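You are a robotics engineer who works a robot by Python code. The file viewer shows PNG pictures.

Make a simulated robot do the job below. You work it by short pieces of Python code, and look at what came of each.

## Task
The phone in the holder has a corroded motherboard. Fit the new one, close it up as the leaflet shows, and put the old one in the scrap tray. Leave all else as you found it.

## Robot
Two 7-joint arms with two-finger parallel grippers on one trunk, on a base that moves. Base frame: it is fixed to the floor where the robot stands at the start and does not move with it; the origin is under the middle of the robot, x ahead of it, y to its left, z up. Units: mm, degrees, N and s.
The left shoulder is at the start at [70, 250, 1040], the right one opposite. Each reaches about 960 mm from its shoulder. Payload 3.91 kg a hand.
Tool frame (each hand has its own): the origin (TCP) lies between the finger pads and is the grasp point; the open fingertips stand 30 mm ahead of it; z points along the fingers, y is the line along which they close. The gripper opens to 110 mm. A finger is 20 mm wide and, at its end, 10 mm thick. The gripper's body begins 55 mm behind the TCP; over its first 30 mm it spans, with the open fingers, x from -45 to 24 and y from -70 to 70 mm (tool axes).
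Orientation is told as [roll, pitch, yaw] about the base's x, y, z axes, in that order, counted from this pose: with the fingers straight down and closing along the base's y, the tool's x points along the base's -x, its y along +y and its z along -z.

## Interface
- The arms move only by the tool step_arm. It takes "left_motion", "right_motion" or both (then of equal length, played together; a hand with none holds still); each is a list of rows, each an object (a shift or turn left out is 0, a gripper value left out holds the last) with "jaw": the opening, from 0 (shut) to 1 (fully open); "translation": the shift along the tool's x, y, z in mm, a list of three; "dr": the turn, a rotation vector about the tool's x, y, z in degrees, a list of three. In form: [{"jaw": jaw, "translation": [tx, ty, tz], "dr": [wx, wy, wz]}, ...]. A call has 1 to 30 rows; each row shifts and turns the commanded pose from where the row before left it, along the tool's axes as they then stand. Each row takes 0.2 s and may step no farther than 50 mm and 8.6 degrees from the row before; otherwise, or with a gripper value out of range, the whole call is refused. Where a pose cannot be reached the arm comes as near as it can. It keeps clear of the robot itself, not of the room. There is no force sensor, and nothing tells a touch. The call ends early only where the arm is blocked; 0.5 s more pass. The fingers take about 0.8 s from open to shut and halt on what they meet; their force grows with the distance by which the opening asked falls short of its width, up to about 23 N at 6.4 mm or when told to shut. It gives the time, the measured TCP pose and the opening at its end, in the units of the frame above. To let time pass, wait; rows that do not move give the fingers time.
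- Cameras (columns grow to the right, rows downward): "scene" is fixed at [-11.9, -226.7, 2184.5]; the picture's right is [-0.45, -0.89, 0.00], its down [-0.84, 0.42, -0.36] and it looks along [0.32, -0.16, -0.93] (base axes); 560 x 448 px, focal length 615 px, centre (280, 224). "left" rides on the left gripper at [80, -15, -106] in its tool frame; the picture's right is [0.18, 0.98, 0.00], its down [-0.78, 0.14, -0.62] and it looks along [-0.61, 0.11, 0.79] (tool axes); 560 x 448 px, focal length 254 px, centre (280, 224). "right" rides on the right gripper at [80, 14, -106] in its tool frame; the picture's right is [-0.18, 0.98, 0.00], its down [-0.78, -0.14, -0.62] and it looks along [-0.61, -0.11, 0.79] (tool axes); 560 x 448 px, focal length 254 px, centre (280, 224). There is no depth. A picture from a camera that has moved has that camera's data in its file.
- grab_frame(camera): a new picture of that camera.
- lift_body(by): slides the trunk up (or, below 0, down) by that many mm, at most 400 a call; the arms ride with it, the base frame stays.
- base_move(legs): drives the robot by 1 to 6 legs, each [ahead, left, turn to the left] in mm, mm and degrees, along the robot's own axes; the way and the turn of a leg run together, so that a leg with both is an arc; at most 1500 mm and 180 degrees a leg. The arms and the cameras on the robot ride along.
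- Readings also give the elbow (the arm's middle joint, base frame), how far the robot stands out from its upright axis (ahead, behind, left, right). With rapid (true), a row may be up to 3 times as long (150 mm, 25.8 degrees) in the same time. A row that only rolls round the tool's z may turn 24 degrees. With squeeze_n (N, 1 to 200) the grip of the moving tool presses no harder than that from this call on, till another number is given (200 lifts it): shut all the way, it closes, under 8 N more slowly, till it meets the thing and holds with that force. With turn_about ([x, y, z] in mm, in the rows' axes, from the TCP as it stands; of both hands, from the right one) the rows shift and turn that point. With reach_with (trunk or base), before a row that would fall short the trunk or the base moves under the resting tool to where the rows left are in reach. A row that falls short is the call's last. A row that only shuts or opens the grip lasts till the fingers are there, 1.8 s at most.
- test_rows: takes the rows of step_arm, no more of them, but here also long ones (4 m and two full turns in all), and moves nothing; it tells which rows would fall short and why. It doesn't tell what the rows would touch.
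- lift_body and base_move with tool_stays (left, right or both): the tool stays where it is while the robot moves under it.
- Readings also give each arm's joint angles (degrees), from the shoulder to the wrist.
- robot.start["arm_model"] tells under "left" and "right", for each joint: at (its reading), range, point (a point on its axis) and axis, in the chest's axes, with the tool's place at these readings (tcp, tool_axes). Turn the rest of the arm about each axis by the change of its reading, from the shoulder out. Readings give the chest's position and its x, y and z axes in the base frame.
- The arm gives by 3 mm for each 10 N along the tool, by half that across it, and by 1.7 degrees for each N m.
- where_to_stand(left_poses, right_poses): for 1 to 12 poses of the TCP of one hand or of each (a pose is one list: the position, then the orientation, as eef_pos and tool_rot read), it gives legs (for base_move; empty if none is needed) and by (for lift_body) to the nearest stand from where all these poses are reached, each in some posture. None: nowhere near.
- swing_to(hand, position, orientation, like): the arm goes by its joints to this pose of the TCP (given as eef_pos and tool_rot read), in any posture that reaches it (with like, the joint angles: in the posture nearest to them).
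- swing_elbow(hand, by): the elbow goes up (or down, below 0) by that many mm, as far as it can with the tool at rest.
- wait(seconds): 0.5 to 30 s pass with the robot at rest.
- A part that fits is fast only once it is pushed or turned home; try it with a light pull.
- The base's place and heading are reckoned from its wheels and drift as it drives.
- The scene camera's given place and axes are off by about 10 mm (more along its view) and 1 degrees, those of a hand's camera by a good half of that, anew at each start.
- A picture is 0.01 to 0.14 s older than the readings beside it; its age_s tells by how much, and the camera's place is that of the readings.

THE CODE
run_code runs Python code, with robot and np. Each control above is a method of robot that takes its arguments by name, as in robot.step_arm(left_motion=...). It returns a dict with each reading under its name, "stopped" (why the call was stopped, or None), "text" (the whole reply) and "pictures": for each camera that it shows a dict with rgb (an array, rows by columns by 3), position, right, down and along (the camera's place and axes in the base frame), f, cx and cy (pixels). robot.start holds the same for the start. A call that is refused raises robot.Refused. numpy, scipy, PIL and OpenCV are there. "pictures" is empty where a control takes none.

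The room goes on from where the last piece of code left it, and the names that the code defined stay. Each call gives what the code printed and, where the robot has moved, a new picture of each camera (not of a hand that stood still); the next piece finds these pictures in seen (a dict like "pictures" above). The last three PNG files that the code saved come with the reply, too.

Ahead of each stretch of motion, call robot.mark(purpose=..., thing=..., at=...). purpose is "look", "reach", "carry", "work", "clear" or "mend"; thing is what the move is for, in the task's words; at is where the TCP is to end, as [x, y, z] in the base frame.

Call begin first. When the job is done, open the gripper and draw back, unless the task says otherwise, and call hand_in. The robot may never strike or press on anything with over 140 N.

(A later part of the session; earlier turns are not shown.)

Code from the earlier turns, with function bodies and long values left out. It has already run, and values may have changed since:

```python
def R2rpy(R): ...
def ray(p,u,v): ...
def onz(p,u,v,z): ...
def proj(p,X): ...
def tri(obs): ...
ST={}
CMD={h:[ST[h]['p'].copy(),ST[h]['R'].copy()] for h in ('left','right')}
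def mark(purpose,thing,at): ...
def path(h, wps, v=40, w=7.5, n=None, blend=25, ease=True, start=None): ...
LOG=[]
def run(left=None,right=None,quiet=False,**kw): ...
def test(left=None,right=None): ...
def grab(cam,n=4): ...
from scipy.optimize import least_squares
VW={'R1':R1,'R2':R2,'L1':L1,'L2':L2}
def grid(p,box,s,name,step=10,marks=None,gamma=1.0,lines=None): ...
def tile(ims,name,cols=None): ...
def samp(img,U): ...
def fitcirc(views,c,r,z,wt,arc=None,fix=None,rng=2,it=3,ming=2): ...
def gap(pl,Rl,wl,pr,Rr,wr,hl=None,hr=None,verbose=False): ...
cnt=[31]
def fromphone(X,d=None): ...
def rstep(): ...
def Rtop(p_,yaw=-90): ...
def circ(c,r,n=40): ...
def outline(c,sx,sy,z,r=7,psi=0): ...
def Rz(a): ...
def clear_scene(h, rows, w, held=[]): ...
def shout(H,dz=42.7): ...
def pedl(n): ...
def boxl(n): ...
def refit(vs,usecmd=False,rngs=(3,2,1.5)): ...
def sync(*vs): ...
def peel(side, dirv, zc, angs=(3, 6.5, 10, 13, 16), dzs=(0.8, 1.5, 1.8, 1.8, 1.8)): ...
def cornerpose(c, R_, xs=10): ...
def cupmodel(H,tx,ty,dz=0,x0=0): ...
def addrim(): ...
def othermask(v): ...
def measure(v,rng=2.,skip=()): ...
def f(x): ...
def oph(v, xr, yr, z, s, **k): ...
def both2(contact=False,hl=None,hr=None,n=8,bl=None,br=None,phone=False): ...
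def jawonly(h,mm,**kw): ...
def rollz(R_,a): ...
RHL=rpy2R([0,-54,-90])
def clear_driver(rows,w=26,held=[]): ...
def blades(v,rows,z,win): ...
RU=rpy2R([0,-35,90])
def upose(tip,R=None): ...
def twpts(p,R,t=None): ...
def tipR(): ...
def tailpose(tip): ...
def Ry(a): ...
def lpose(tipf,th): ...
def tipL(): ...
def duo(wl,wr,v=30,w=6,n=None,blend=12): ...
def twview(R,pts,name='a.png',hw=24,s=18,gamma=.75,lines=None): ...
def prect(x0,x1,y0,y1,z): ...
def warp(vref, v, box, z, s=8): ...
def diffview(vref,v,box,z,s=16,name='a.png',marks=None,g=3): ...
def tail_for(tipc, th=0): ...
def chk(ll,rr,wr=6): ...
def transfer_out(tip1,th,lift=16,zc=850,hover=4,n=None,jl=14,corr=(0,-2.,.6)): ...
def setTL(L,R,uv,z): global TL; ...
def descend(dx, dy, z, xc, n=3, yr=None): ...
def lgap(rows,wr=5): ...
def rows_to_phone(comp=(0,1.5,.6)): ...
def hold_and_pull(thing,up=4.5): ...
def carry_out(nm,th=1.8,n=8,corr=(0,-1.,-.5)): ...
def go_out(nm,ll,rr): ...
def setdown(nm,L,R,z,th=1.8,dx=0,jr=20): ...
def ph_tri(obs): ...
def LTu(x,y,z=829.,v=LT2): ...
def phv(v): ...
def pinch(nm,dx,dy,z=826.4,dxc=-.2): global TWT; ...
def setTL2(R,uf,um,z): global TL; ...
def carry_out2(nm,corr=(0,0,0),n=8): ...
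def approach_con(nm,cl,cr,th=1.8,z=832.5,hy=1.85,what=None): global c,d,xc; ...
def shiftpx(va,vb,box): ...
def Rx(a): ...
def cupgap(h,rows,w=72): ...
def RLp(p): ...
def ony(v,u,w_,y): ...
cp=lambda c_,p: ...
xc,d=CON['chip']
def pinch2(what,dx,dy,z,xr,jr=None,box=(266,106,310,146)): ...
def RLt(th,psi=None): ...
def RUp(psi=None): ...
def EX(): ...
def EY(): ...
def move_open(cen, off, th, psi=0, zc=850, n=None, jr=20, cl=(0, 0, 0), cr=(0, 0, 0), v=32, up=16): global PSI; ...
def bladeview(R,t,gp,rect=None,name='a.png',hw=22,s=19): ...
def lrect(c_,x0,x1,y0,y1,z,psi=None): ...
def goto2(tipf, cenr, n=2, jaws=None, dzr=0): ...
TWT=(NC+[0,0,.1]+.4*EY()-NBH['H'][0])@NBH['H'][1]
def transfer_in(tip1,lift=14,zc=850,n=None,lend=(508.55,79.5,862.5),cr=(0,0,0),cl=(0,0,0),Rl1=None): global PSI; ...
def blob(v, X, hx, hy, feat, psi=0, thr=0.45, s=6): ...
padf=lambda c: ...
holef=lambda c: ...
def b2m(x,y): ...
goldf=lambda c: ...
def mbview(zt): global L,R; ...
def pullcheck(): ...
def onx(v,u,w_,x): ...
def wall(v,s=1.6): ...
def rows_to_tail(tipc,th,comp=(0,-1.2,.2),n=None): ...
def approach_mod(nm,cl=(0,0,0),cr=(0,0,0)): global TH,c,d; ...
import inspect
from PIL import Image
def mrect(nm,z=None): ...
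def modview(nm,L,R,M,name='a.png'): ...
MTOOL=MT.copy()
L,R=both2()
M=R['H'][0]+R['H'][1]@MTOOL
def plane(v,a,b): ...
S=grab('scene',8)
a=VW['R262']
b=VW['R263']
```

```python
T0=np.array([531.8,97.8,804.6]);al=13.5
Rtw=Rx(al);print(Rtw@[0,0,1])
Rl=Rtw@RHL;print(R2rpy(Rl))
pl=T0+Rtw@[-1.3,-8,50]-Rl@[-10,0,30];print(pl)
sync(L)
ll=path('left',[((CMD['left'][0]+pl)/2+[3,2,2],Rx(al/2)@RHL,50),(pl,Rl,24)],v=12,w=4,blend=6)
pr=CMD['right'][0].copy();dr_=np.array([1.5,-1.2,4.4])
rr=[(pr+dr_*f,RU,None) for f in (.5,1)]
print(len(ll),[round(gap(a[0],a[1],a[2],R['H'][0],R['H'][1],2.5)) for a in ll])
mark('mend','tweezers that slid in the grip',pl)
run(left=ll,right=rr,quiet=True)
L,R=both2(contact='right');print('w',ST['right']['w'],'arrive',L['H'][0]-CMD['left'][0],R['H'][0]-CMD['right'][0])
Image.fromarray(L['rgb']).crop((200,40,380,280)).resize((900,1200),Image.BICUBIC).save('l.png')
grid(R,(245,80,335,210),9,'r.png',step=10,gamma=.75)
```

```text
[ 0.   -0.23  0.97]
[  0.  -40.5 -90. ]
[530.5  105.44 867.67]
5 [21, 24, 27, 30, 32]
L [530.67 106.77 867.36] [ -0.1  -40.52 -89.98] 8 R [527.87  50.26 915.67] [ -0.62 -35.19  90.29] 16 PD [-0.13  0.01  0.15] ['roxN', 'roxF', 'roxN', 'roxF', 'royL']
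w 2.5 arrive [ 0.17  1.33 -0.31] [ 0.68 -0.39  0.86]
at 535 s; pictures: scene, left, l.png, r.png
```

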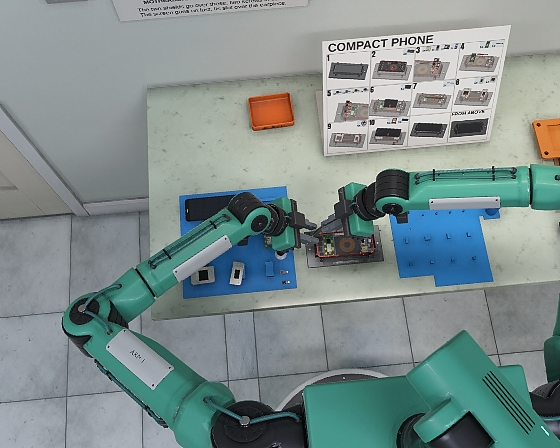

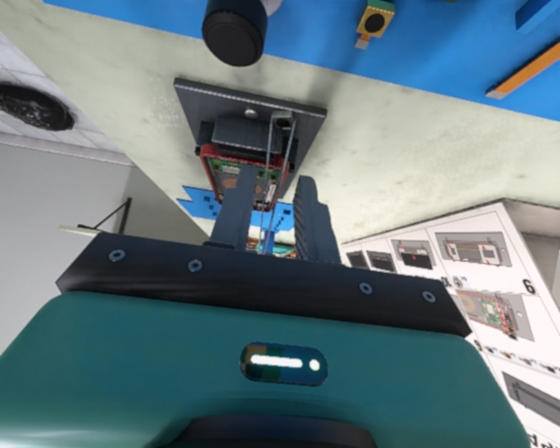

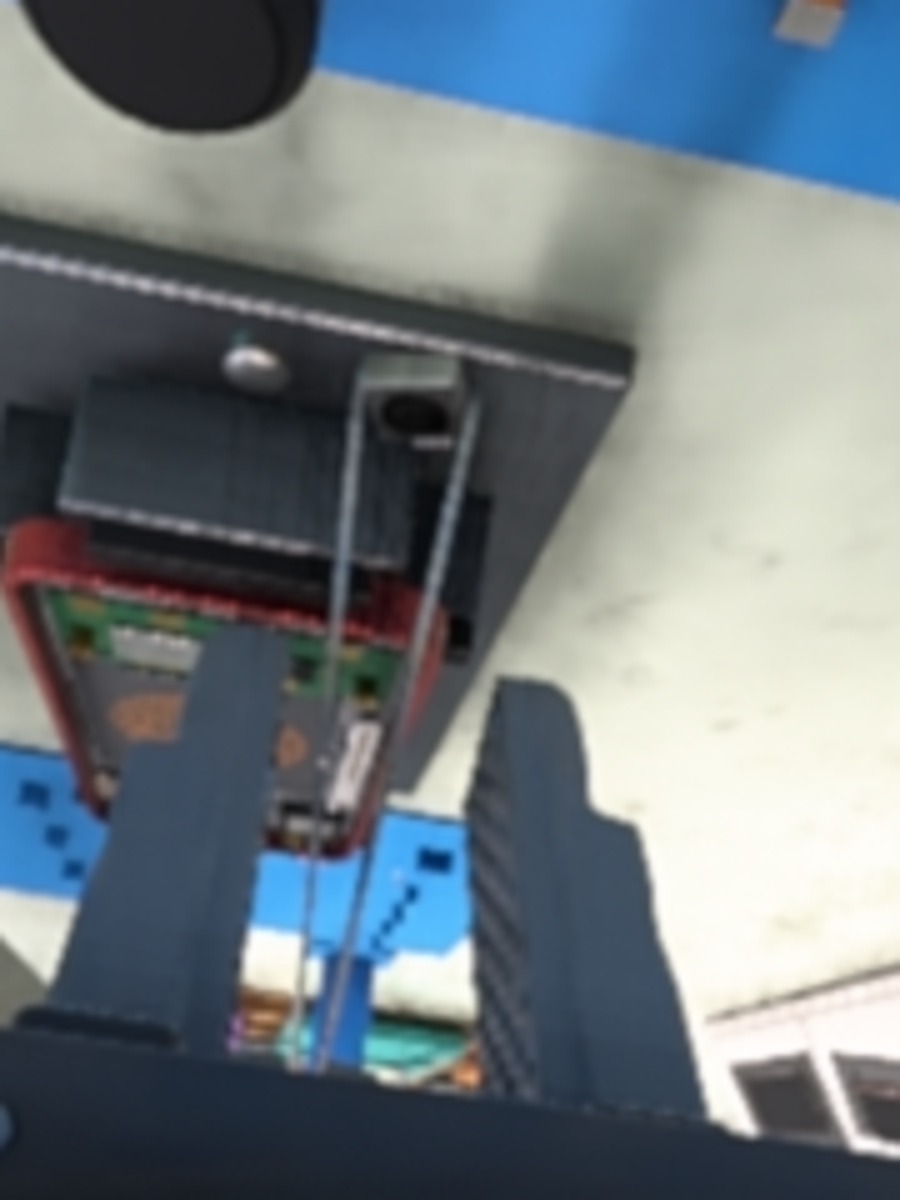

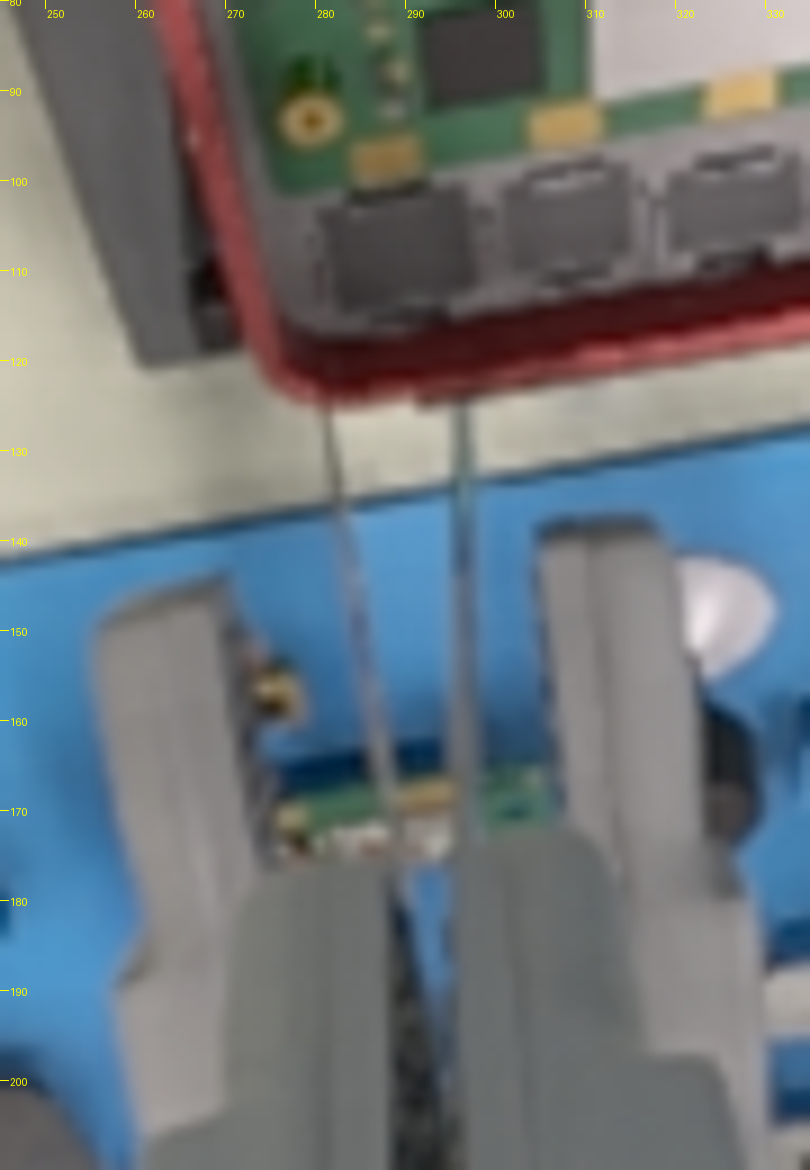

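```python
grid(L,(258,100,308,150),20,'a.png',step=5,gamma=.55)
L265=VW['L265']
for nm,pl_,pr_ in (('-x',((271,125),(261,240)),((296.3,126),(296.5,168))),('+x',((293.5,125),(266.5,245)),((281.3,126),(287.7,166)))):
    n1,d1=plane(L,*pl_);n2,d2=plane(R,*pr_);print(nm,n1,n2)
    for z in (806,840,870,900):
        A=np.array([n1[:2],n2[:2]]);print(z,np.linalg.solve(A,[d1-n1[2]*z,d2-n2[2]*z]))
```

```text
-x [-1.   -0.05  0.06] [ 0.99 -0.09 -0.1 ]
806 [520.99  99.45]
840 [523.51  90.89]
870 [525.73  83.34]
900 [527.96  75.79]
+x [-1.   -0.06 -0.08] [ 1.   -0.05  0.05]
806 [535.34  99.26]
840 [533.21  90.46]
870 [531.34  82.69]
900 [529.46  74.93]
at 535 s; pictures: a.png
```

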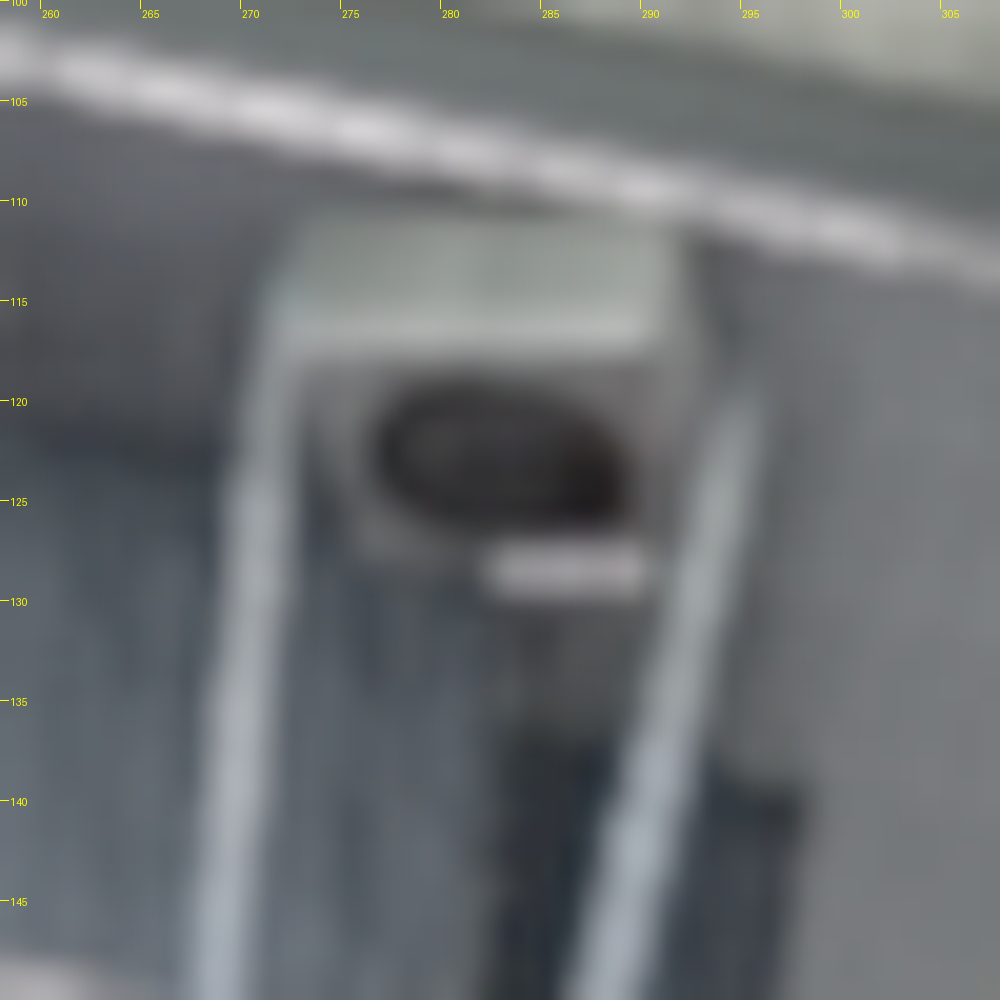

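```python
sync(L,R)
pl=CMD['left'][0].copy();Rl=CMD['left'][1]
q=pl+[-2.5,0,0]
mark('mend','tweezers, taken by the left fingers',q)
run(left=[(pl+[-1.5,0,0],Rl,18),(q,Rl,14),(q,Rl,0),(q,Rl,0)],quiet=True)
L,R=both2(contact='both');print('w',ST['left']['w'],ST['right']['w'],'arrive',L['H'][0]-CMD['left'][0],R['H'][0]-CMD['right'][0])
tile([grid(L,(258,100,308,150),18,None,step=5,gamma=.55),grid(L,(240,140,330,260),7.5,None,step=10,gamma=.55),grid(R,(245,100,335,220),7.5,None,step=10,gamma=.75)],'a.png')
```

```text
L [529.01 106.4  868.1 ] [  0.24 -40.62 -90.17] 8 R [528.24  50.4  915.52] [ -0.75 -35.24  90.28] 16 PD [-0.13 -0.03  0.15] ['roxN', 'riyL', 'roxN', 'roxF', 'royL']
w 9.0 2.4 arrive [ 0.85 -0.37  0.74] [ 0.37  0.14 -0.15]
at 537 s; pictures: scene, left
```

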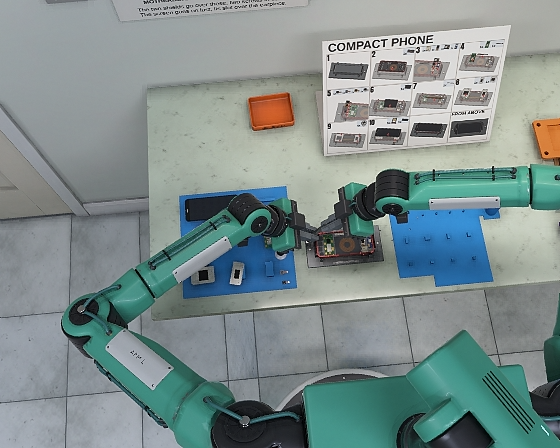

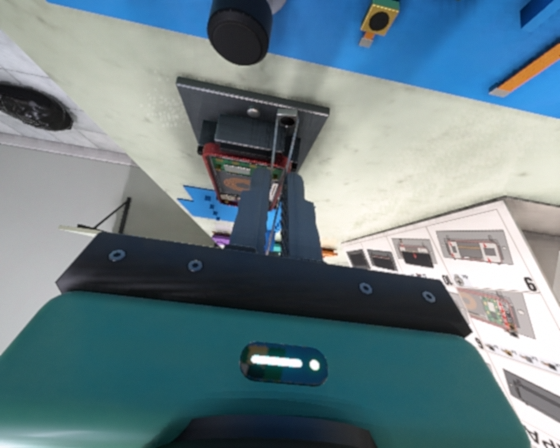

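View a.png

```text
The path a.png is not an absolute path, it should start with `/`. Maybe you meant /a.png?
```

```python
tile([grid(L,(262,100,312,150),16,None,step=5,gamma=.55),grid(R,(245,100,335,220),6.6,None,step=10,gamma=.75)],'b.png')
```

```text
at 537 s; pictures: b.png
```

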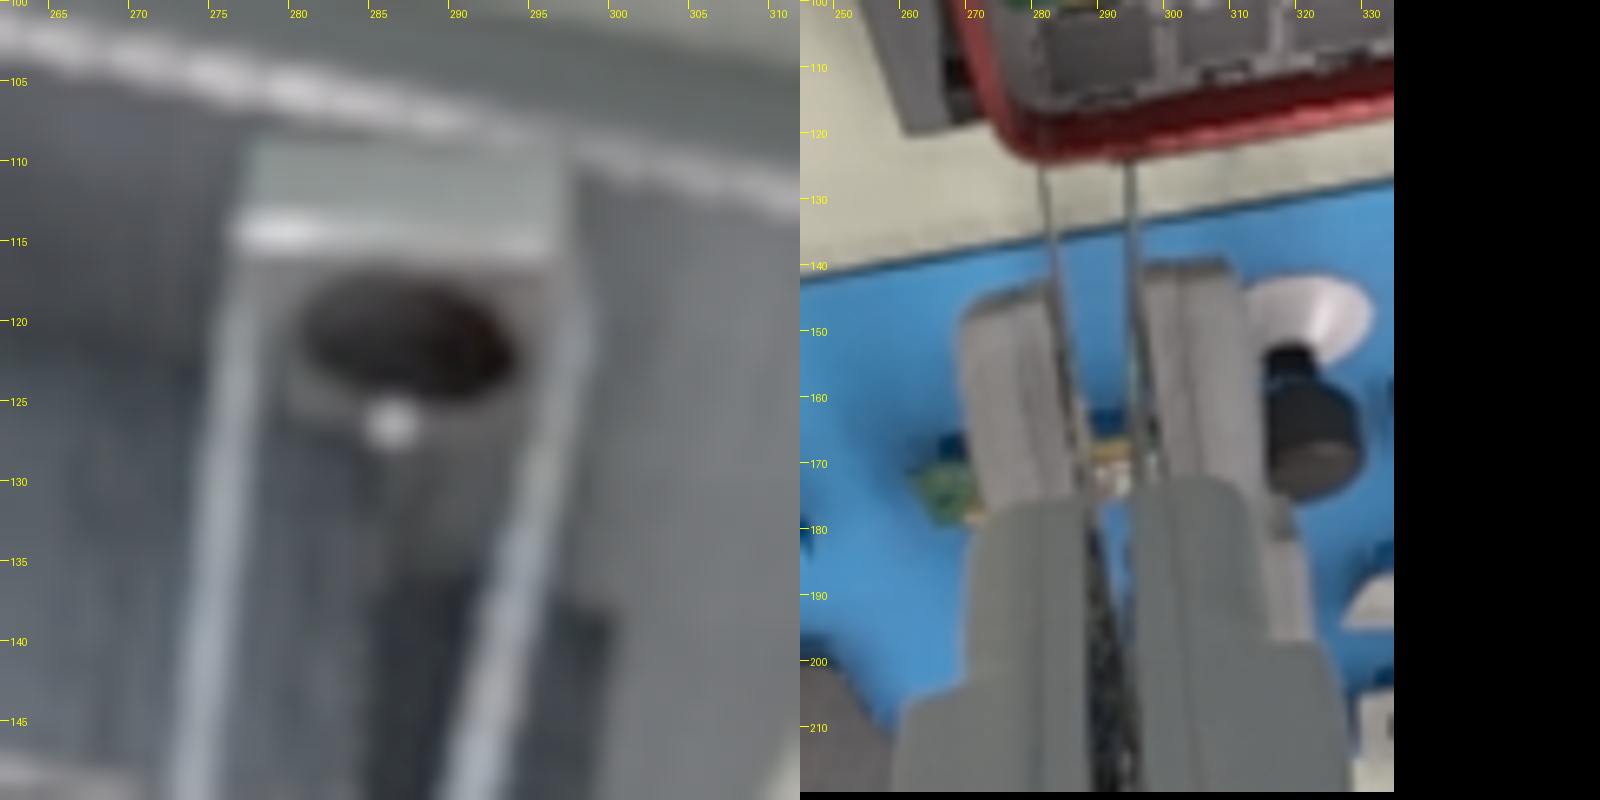

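```python
a,b=onz(L,276.5,114.3,808.8),onz(L,296.5,115.3,808.8);print(a,b,np.degrees(np.arctan2(*(b-a)[1::-1])),onz(L,287.3,121,809))
sync(L,R)
T0=np.array([528.7,99.7,804.6]);al=14.5
pl,Rl=CMD['left'][0].copy(),CMD['left'][1].copy();pr=CMD['right'][0].copy()
pe=T0+[0,1,68]-RU@[-1.5,-.69,30];print(pr,pe)
ll=[(pl,Rl,None)]*2;rr=[(pr,RU,16),(pr,RU,24)]
for f in (.12,.37,.63,.88,1):
    Q=Rx(-al*f);ll.append((T0+[0,f,0]+Q@(pl-T0),Q@Rl,None));rr.append((pr+(pe-pr)*np.array([f,f,f**1.5]),RU,24 if f<1 else 18))
print([round(gap(a[0],a[1],9,b[0],b[1],b[2])) for a,b in zip(ll,rr)],ll[-1][0],R2rpy(ll[-1][1]))
print('left camera',ll[-1][0]+ll[-1][1]@[80,-15,-106])
```

```text
[522.14 104.57 808.8 ] [533.73 107.44 808.8 ] 13.911976974770434 [529.41 100.41 809.  ]
[528.24  50.4  915.52] [528.01  82.26 896.31]
[32, 32, 30, 26, 20, 13, 10] [529.01 123.09 864.4 ] [ -0. -55. -90.]
left camera [514.01 255.8  859.67]
at 537 s; pictures: none, as the robot has not moved
```

```python
T1=np.array([533.5,156,803.2]);ps=-14
tp_=path('left',[(T0+[0,2,4.5],None),(T1+[0,-6,5.5],None),(T1,None)],v=12,blend=4,n=8,start=(T0,Rl))
pe_rel=np.array([0,0,68])-RU@[-1.5,-.69,30]
ll=[(pl,Rl,None)]*2;rr=[(pr,RU,16),(pr,RU,26)]
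fs=[.07,.21,.36,.5,.64,.79,.93,1]
for (q,_,_),f in zip(tp_,fs):
    Q=Rz(ps*f)@Rx(-al*f);ll.append((q+Q@(pl-T0),Q@Rl,None))
    r_=(pr-T0)+(pe_rel-(pr-T0))*np.array([f,f,f**1.5]);rr.append((q+Rz(ps*f)@r_,RUp(ps*f),26 if f<.9 else 20))
print([round(gap(a[0],a[1],9,b[0],b[1],b[2])) for a,b in zip(ll,rr)],ll[-1][0],R2rpy(ll[-1][1]),rr[-1][0],R2rpy(rr[-1][1]))
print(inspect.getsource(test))
print([round(cupgap('left',[a],9),0) for a in ll])
```

```text
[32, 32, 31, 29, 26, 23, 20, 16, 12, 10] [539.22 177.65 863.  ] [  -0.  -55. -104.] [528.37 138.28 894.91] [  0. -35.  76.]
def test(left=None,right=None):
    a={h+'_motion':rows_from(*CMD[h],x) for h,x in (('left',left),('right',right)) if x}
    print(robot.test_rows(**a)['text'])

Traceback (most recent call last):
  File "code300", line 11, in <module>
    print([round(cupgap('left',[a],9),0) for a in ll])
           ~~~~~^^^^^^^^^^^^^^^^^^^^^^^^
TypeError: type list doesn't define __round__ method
at 537 s; pictures: none, as the robot has not moved
```

```python
print(cupgap('left',ll,9),cupgap('right',rr,26))
test(left=ll,right=rr)
```

```text
[53.4, 53.4, 52.4, 45.0, 36.7, 30.4, 25.0, 18.8, 13.0, 9.9] [105.5, 105.3, 103.4, 93.7, 82.6, 72.4, 61.8, 50.9, 40.3, 34.1]
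every row is in reach
at 537 s; pictures: scene
```

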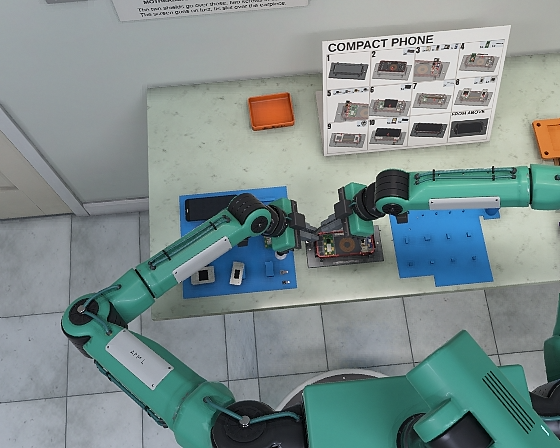

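```python
mark('mend','silver camera module and tweezers, to the mat for a new grip',ll[-1][0])
run(left=ll,right=rr,quiet=True)
L,R=both2();print('w',ST['left']['w'],ST['right']['w'],'arrive',L['H'][0]-CMD['left'][0],R['H'][0]-CMD['right'][0])
def zz(v,X,hw,s,**k):
    u=proj(v,X).round().astype(int);return grid(v,(u[0]-hw,u[1]-hw,u[0]+hw,u[1]+hw),s,None,step=5,gamma=.7,**k)
tile([zz(L,T1+[0,0,2],25,16,marks=[proj(L,T1)]),zz(R,T1+[0,0,2],25,16,marks=[proj(R,T1)])],'a.png')
tile([grid(L,(240,100,330,260),6,None,step=10,gamma=.55),grid(R,(245,100,335,260),6,None,step=10,gamma=.75)],'b.png')
```

```text
L [538.16 178.05 863.58] [   0.05  -55.17 -104.21] 14 R [526.5  138.75 894.25] [ -0.34 -34.7   76.25] 15 PD [ 0.31 -0.17  0.15] ['roxN', 'royL']
w 8.3 20.2 arrive [-1.06  0.4   0.58] [-1.87  0.47 -0.67]
at 540 s; pictures: scene, right, left, a.png, b.png
```

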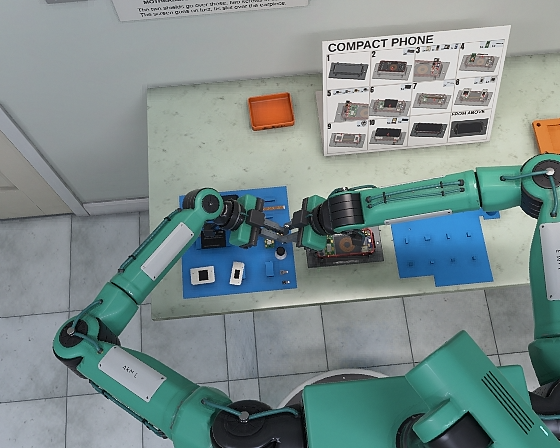

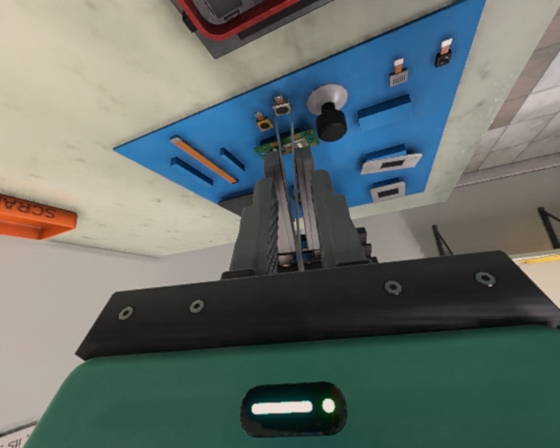

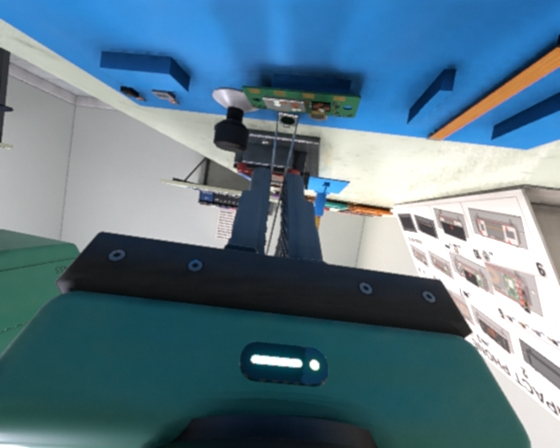

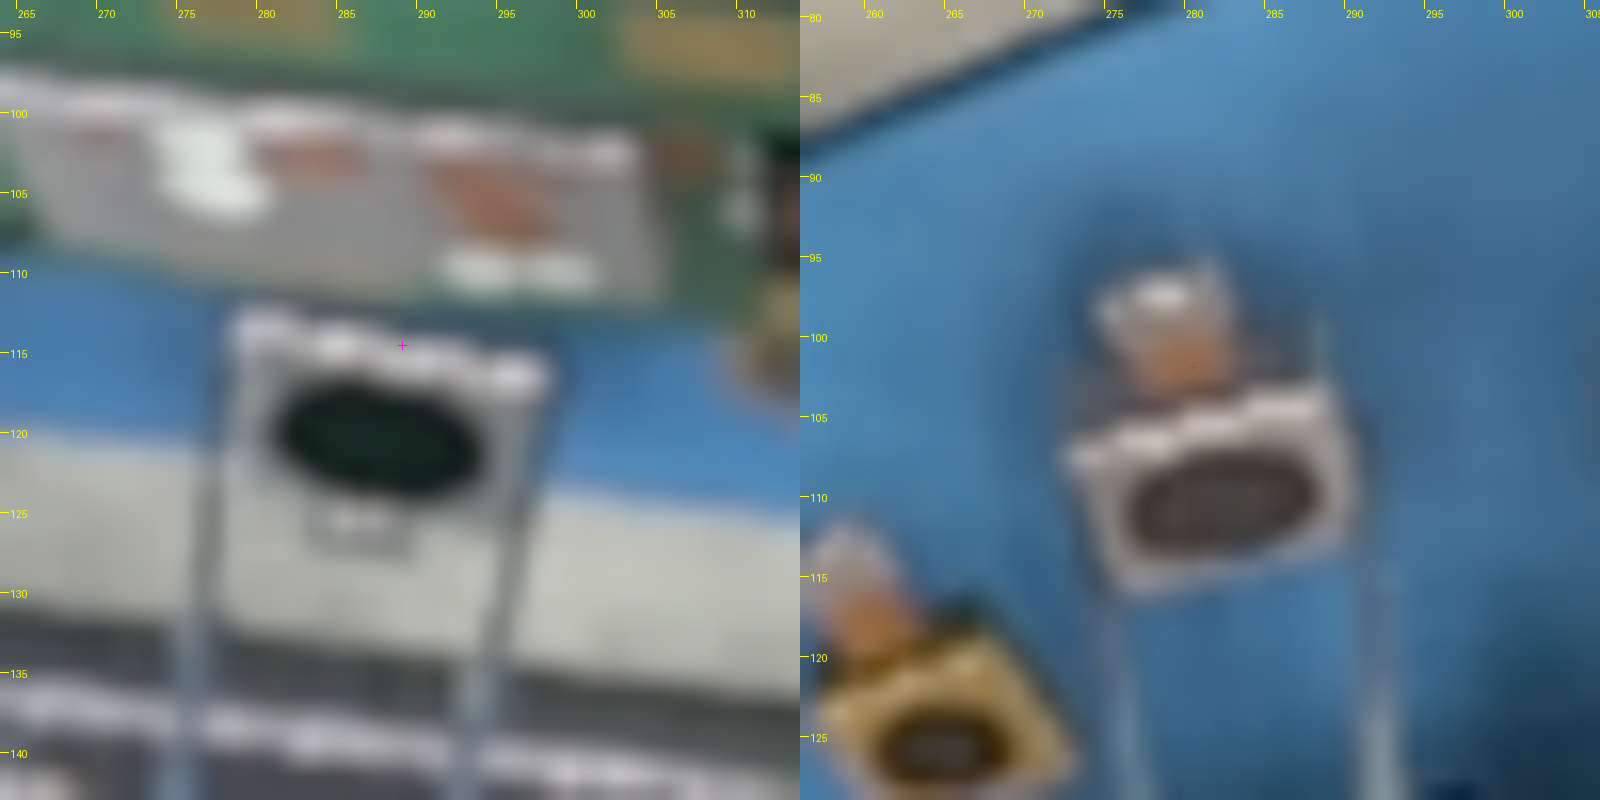

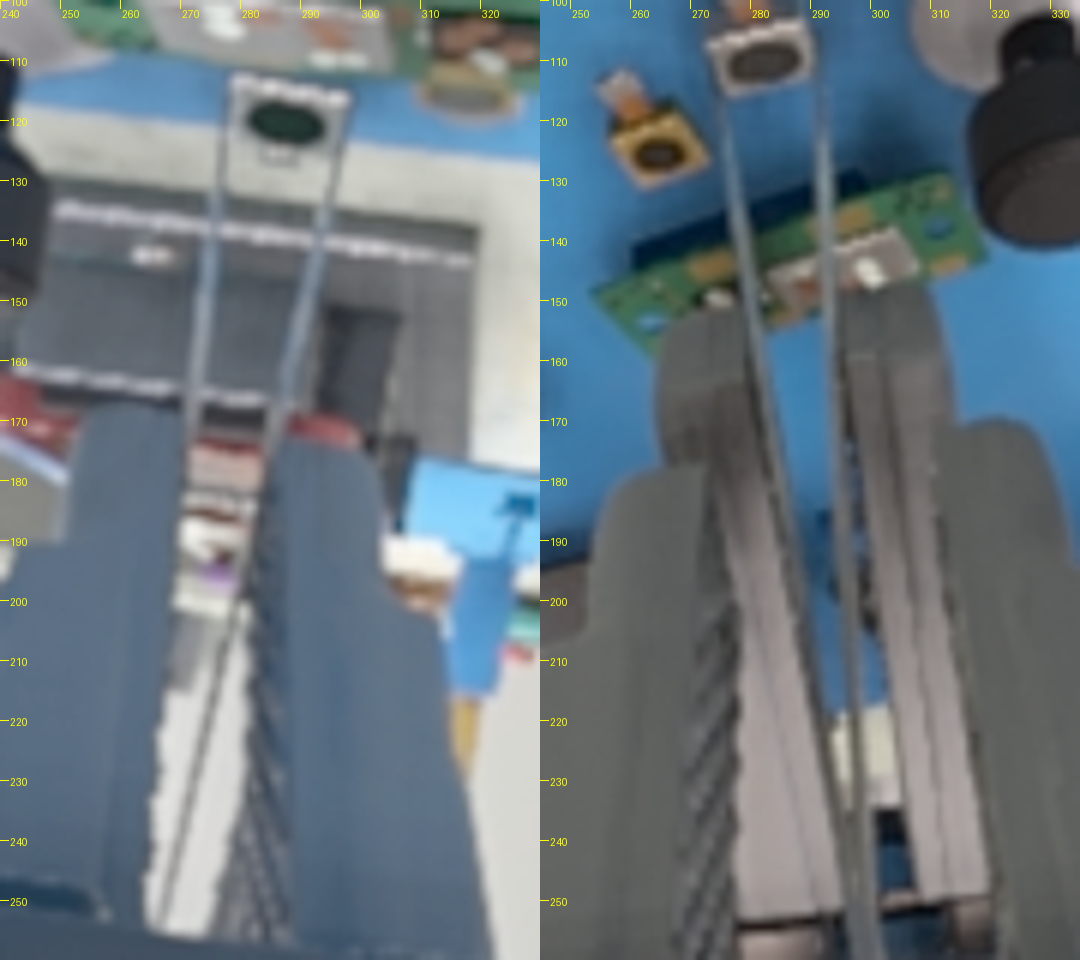

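```python
print(tri([(L,287.5,120.3),(R,282.3,110.4)]))
for v,a,b in ((L,(278.3,113),(298.3,117)),(R,(272.5,107.5),(289,103.5))):
    A,B=onz(v,*a,807.1),onz(v,*b,807.1);print(A,B,np.degrees(np.arctan((B-A)[1]/(B-A)[0])))
def bladeline(v,a,b,pol=0,n=14,hw=3):
    # ridge points along a blade between pixels a and b; returns two refined end points
    a=np.array(a,float);b=np.array(b,float);pts=[]
    for f in np.linspace(0,1,n):
        u=a+(b-a)*f;oo=np.arange(-hw,hw+.01,.1);P=samp(v['rgbf'],np.c_[u[0]+oo,0*oo+u[1]][None])[0]
        bg=P[0]+(P[-1]-P[0])*((oo+hw)/(2*hw))[:,None];e=np.linalg.norm(P-bg,axis=1);w=np.clip(e-.4*e.max(),0,None)
        pts.append((u[0]+(w@oo)/w.sum(),u[1]))
    pts=np.array(pts);s=least_squares(lambda p:p[0]+p[1]*(pts[:,1]-a[1])-pts[:,0],[a[0],0],loss='soft_l1',f_scale=.15)
    return (s.x[0],a[1]),(s.x[0]+s.x[1]*(b[1]-a[1]),b[1])
for nm,pl_,pr_ in (('-x',((277.2,124),(272,165)),((291.7,118),(296.3,225))),('+x',((296.3,127),(286.7,166)),((275.5,120),(292,222)))):
    a=bladeline(L,*pl_);b=bladeline(R,*pr_);print(a,b)
    n1,d1=plane(L,*a);n2,d2=plane(R,*b)
    print(nm,[np.linalg.solve(np.array([n1[:2],n2[:2]]),[d1-n1[2]*z,d2-n2[2]*z]) for z in (804,840,870,914)])
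```

```text
(array([533.72, 158.96, 807.82]), [0.15, 0.15])
[528.97 167.13 807.1 ] [540.52 164.38 807.1 ] -13.389999414804354
[539.04 154.   807.1 ] [527.66 155.96 807.1 ] -9.763282075752482
((np.float64(277.2744515989722), np.float64(124.0)), (np.float64(272.40834003095836), np.float64(165.0))) ((np.float64(291.64364680329396), np.float64(118.0)), (np.float64(297.22417621771814), np.float64(225.0)))
-x [array([527.77, 160.91]), array([528.31, 156.21]), array([528.75, 152.3 ]), array([529.4 , 146.56])]
((np.float64(296.30076358805223), np.float64(127.0)), (np.float64(287.2248816540441), np.float64(166.0))) ((np.float64(275.4687933920463), np.float64(120.0)), (np.float64(291.28966060712014), np.float64(222.0)))
+x [array([540.08, 159.03]), array([536.93, 154.96]), array([534.32, 151.57]), array([530.48, 146.6 ])]
at 540 s; pictures: none, as the robot has not moved
```

```python
S=grab('scene',16)
tip=np.array([533.5,157,803.6])
def tool_lines(v):
    p,R_=v['H'];out=[]
    for sg in (-1,1):
        y=sg*(v['w']/2+5)
        out.append(np.array([p+R_@q for q in ([-10,y,-40],[-10,y,30],[10,y,30],[10,y,-40])]))
    return out
u=proj(S,tip+[0,0,80]).round().astype(int);box=(u[0]-25,u[1]-22,u[0]+25,u[1]+22)
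ls=[proj(S,np.array([tip,tip+Rz(-14)@[0,dy,120]])) for dy in (0,-14)]+[proj(S,l) for l in tool_lines(R)+tool_lines(L)]
tile([grid(S,box,17,None,step=5,gamma=.7),grid(S,box,17,None,step=5,gamma=.7,lines=ls)],'a.png')
```

```text
at 540 s; pictures: a.png
```

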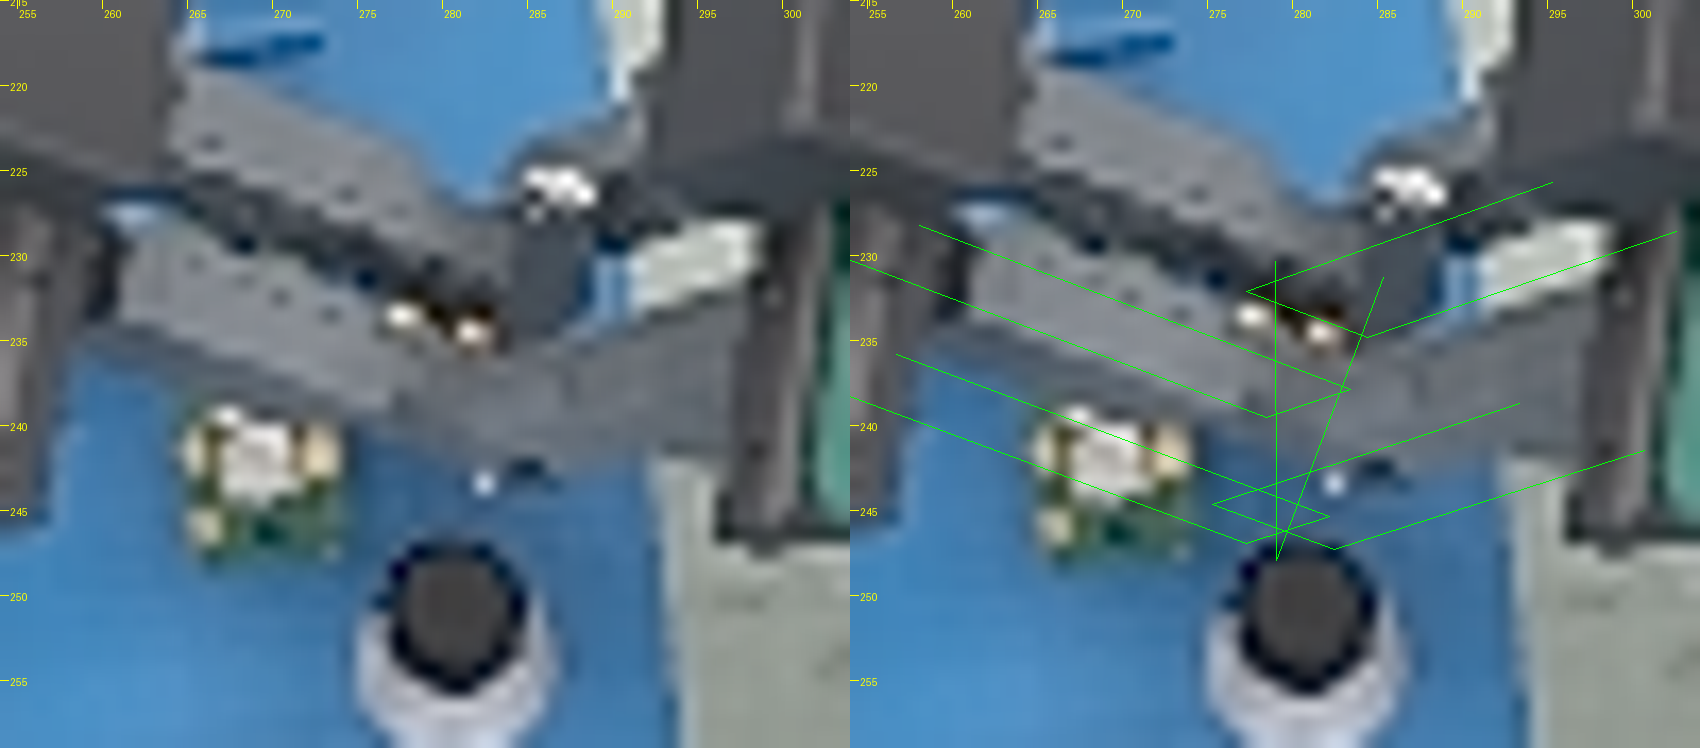

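```python
o1=np.array([280.9,251.1])-proj(S,np.array([503.8,168.4,831.5]));o2=np.array([269.3,244.1])-proj(S,np.array([544.3,195,811.8]));print(o1,o2)
o=(o1+o2)/2
for u in ((287,226.1),(285,225.5),(289,227)):
    print(onz(S,*(np.array(u)-o),923))
ls=[l+o for l in ls]
grid(S,box,20,'a.png',step=5,gamma=.7,lines=ls)
```

```text
[ 5.53 -5.6 ] [6.69 0.14]
[536.9  152.59 923.  ]
[538.71 156.82 923.  ]
[534.4  148.44 923.  ]
at 540 s; pictures: a.png
```

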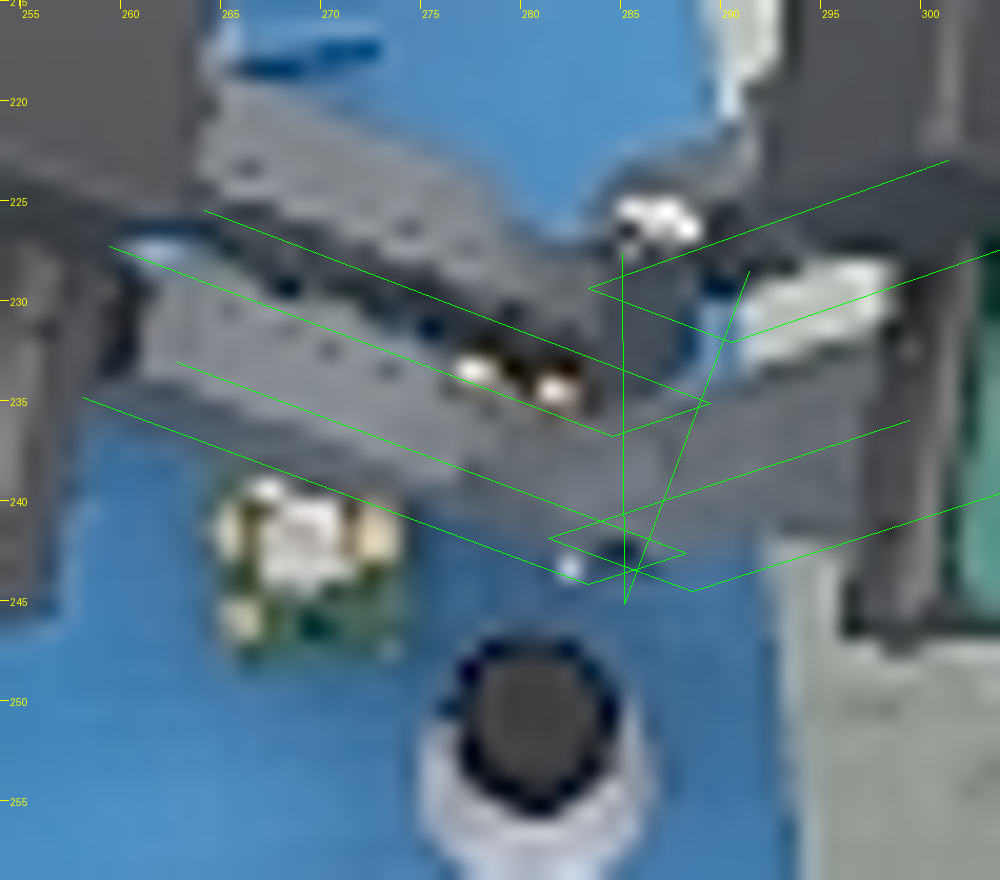

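```python
PSI=-14.
sync(L,R);pr=CMD['right'][0].copy();Rr=CMD['right'][1]
q=pr+1.2*EX()-2*EY()
mark('mend','tweezers, handed back to the right fingers',q)
run(right=[(q,Rr,14),(q,Rr,0),(q,Rr,0),(q,Rr,0)],quiet=True)
print('w',ST['left']['w'],ST['right']['w'])
tipc=np.array([533.3,157.,803.5])
Q=Rz(PSI)@Rx(2.8)@Rz(-PSI);Rt=Q@RLt(3.3);pt=tipc+Q@(tail_for(tipc,3.3)-tipc)-2.5*EY()+[0,0,-1]
s0=CMD['left'][0].copy();Rl=CMD['left'][1]
ll=[(s0,Rl,26)]+path('left',[(s0+20*EY()+[0,0,6],Rl,44),(pt+20*EY()+[0,0,-22],Rt,44),(pt+7*EY(),Rt,26),(pt,Rt,14)],v=22,blend=10)
print([round(gap(a[0],a[1],a[2],q,Rr,6)) for a in ll],pt)
```

```text
w 8.2 4.9
[10, 15, 11, 11, 13, 14, 10] [534.09 166.28 939.92]
at 541 s; pictures: scene, right
```

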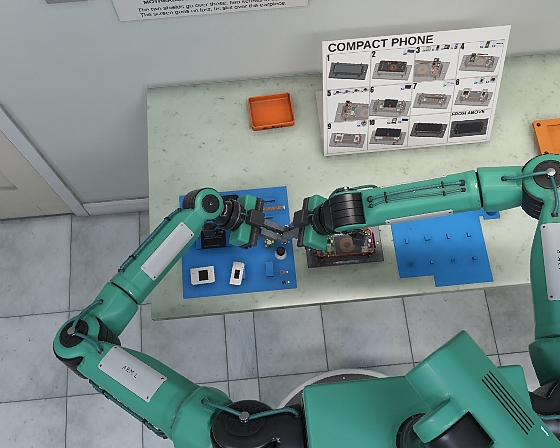

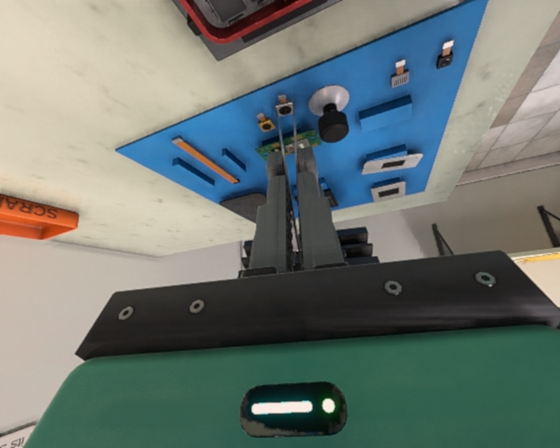

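```python
mark('mend','tweezers\' tail',pt)
run(left=ll,quiet=True)
L,R=both2(contact='right');print('w',ST['left']['w'],ST['right']['w'],'arrive',L['H'][0]-CMD['left'][0],R['H'][0]-CMD['right'][0])
tile([grid(L,(240,60,330,260),5,None,step=10,gamma=.55),grid(R,(245,85,335,285),5,None,step=10,gamma=.75)],'a.png')
S=grab('scene',16);grid(S,box,20,'b.png',step=5,gamma=.7)
```

```text
L [534.4  166.07 938.72] [   5.36  -50.75 -108.24] 8 R [527.41 136.76 893.9 ] [ -0.29 -34.92  76.22] 17 PD [ 0.09 -0.16  0.19] ['roxN', 'riyL', 'royL']
w 14.4 5.0 arrive [ 0.31 -0.21 -1.2 ] [ 0.23  0.25 -0.34]
at 543 s; pictures: scene, left, a.png, b.png
```

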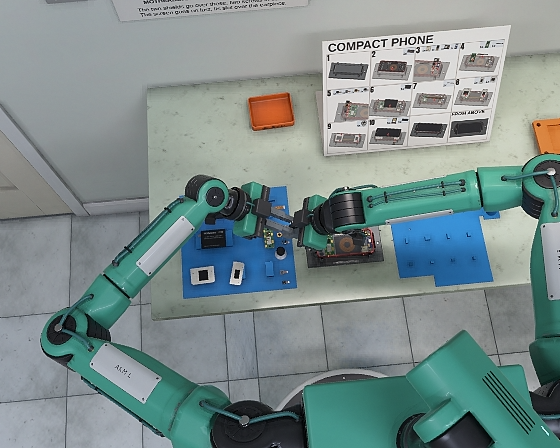

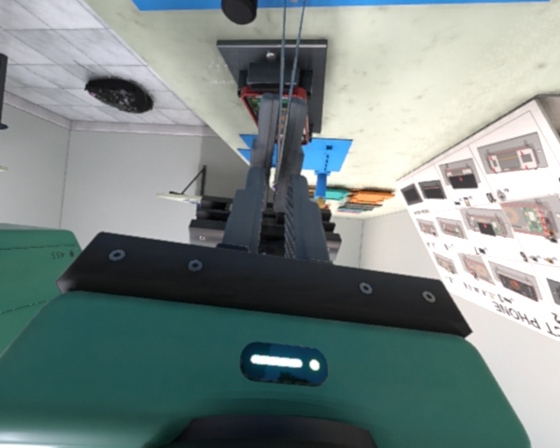

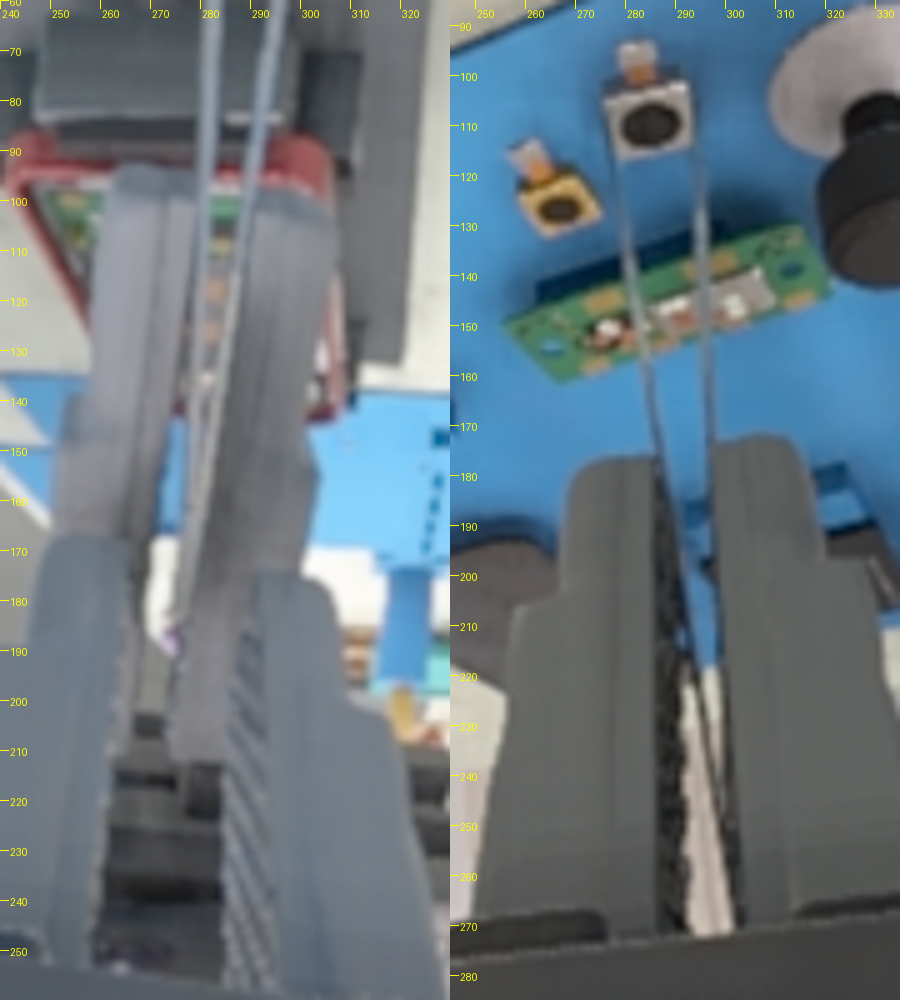

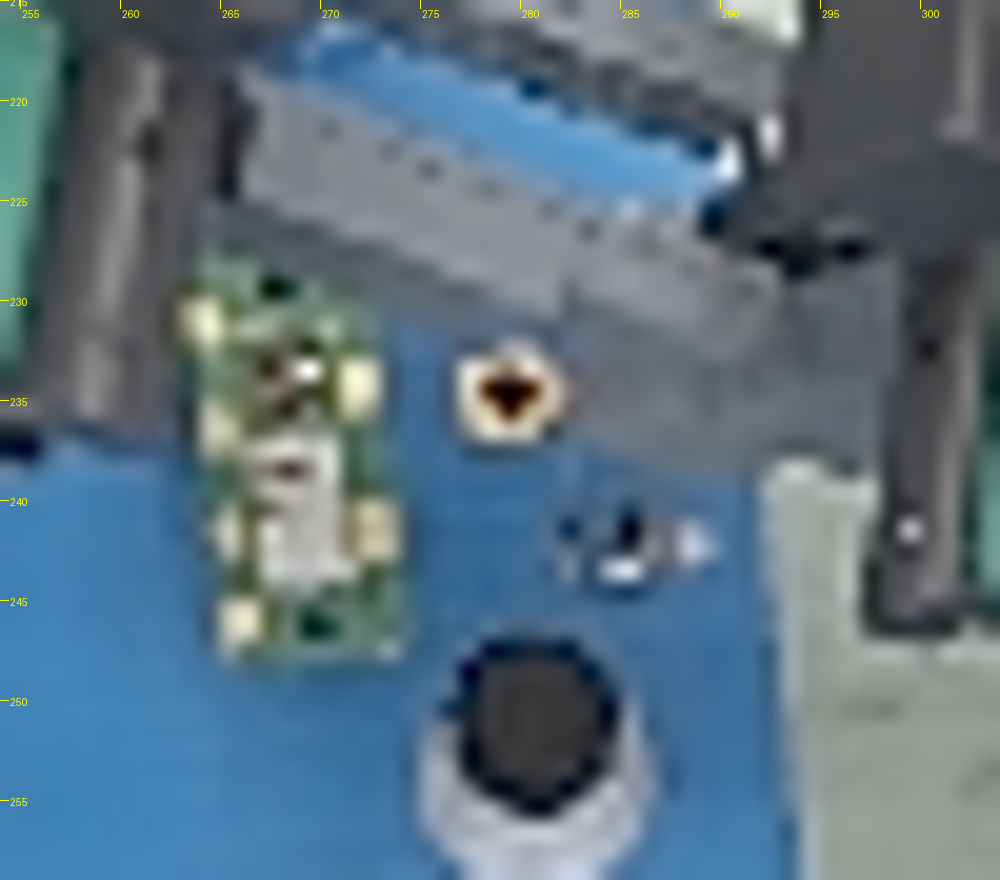

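```python
jawonly('left',0)
assert .5<ST['left']['w']<2.5
La,Ra=both2(contact='both');sync(La,Ra)
TWT0=TWT.copy();TWT=np.array([29.2,-.69,73.6])
pl,Rl=CMD['left'][0].copy(),CMD['left'][1].copy();pr=CMD['right'][0].copy();Rr=CMD['right'][1]
tipf=tipc+EX()*5.9
TL=(tipf-pl)@Rl;print('TL',TL)
t1=tipf+EX()*.7+[0,0,1.6]+EY()*.8
pe=upose(tipc+[0,0,1.6]+EY()*.8,Rr)
ll=[(pl,Rl,None)]*2;rr=[(pr,Rr,14),(pr,Rr,20)]
for f in (.3,.7,1):
    Rq=Rz(PSI)@Rx(2.8*(1-f))@Rz(-PSI)@RLt(3.3);ll.append((tipf+(t1-tipf)*f-Rq@TL,Rq,None));rr.append((pr+(pe-pr)*f,Rr,20))
print([round(gap(a[0],a[1],1,b[0],b[1],20)) for a,b in zip(ll,rr)])
mark('mend','tweezers, set deeper in the right fingers',pe)
run(left=ll,right=rr,quiet=True)
L,R=both2();print('arrive',L['H'][0]-CMD['left'][0],R['H'][0]-CMD['right'][0])
sync(L,R);t=tipL();print(t,tipR())
xc=fitcirc([R],(533.5,158),4.4,807.3,(-1,-1,-1),fix={3:807.3});print(xc)
c=np.r_[xc[0][:2],802.9]
bladeview(R,t,13.8,rect=[lrect(c,-d/2,d/2,-5.95,5.95,807.1)])
```

```text
left jaw 0 w 1.0 dt 0.6
L [534.36 165.78 939.28] [   5.17  -50.84 -108.14] 9 R [527.48 136.8  894.04] [ -0.36 -34.91  76.23] 16 PD [ 0.06 -0.16  0.18] ['roxN', 'rixF', 'riyL', 'royL']
TL [100.46  -0.8   92.03]
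[9, 9, 13, 17, 17]
L [536.27 173.18 940.11] [   5.35  -53.97 -108.25] 5 R [529.15 140.09 881.98] [ -0.17 -34.75  76.11] 20 PD [-0.13 -0.18  0.26] ['riyL', 'roxF', 'royL']
arrive [-0.56  0.36 -0.18] [ 0.75 -0.1  -0.16]
[539.34 156.54 804.92] [534.25 157.67 804.94]
(array([533.5 , 158.64,   4.33, 807.3 ]), np.float64(0.06843967080289914), 72)
at 545 s; pictures: scene, right, left, a.png
```

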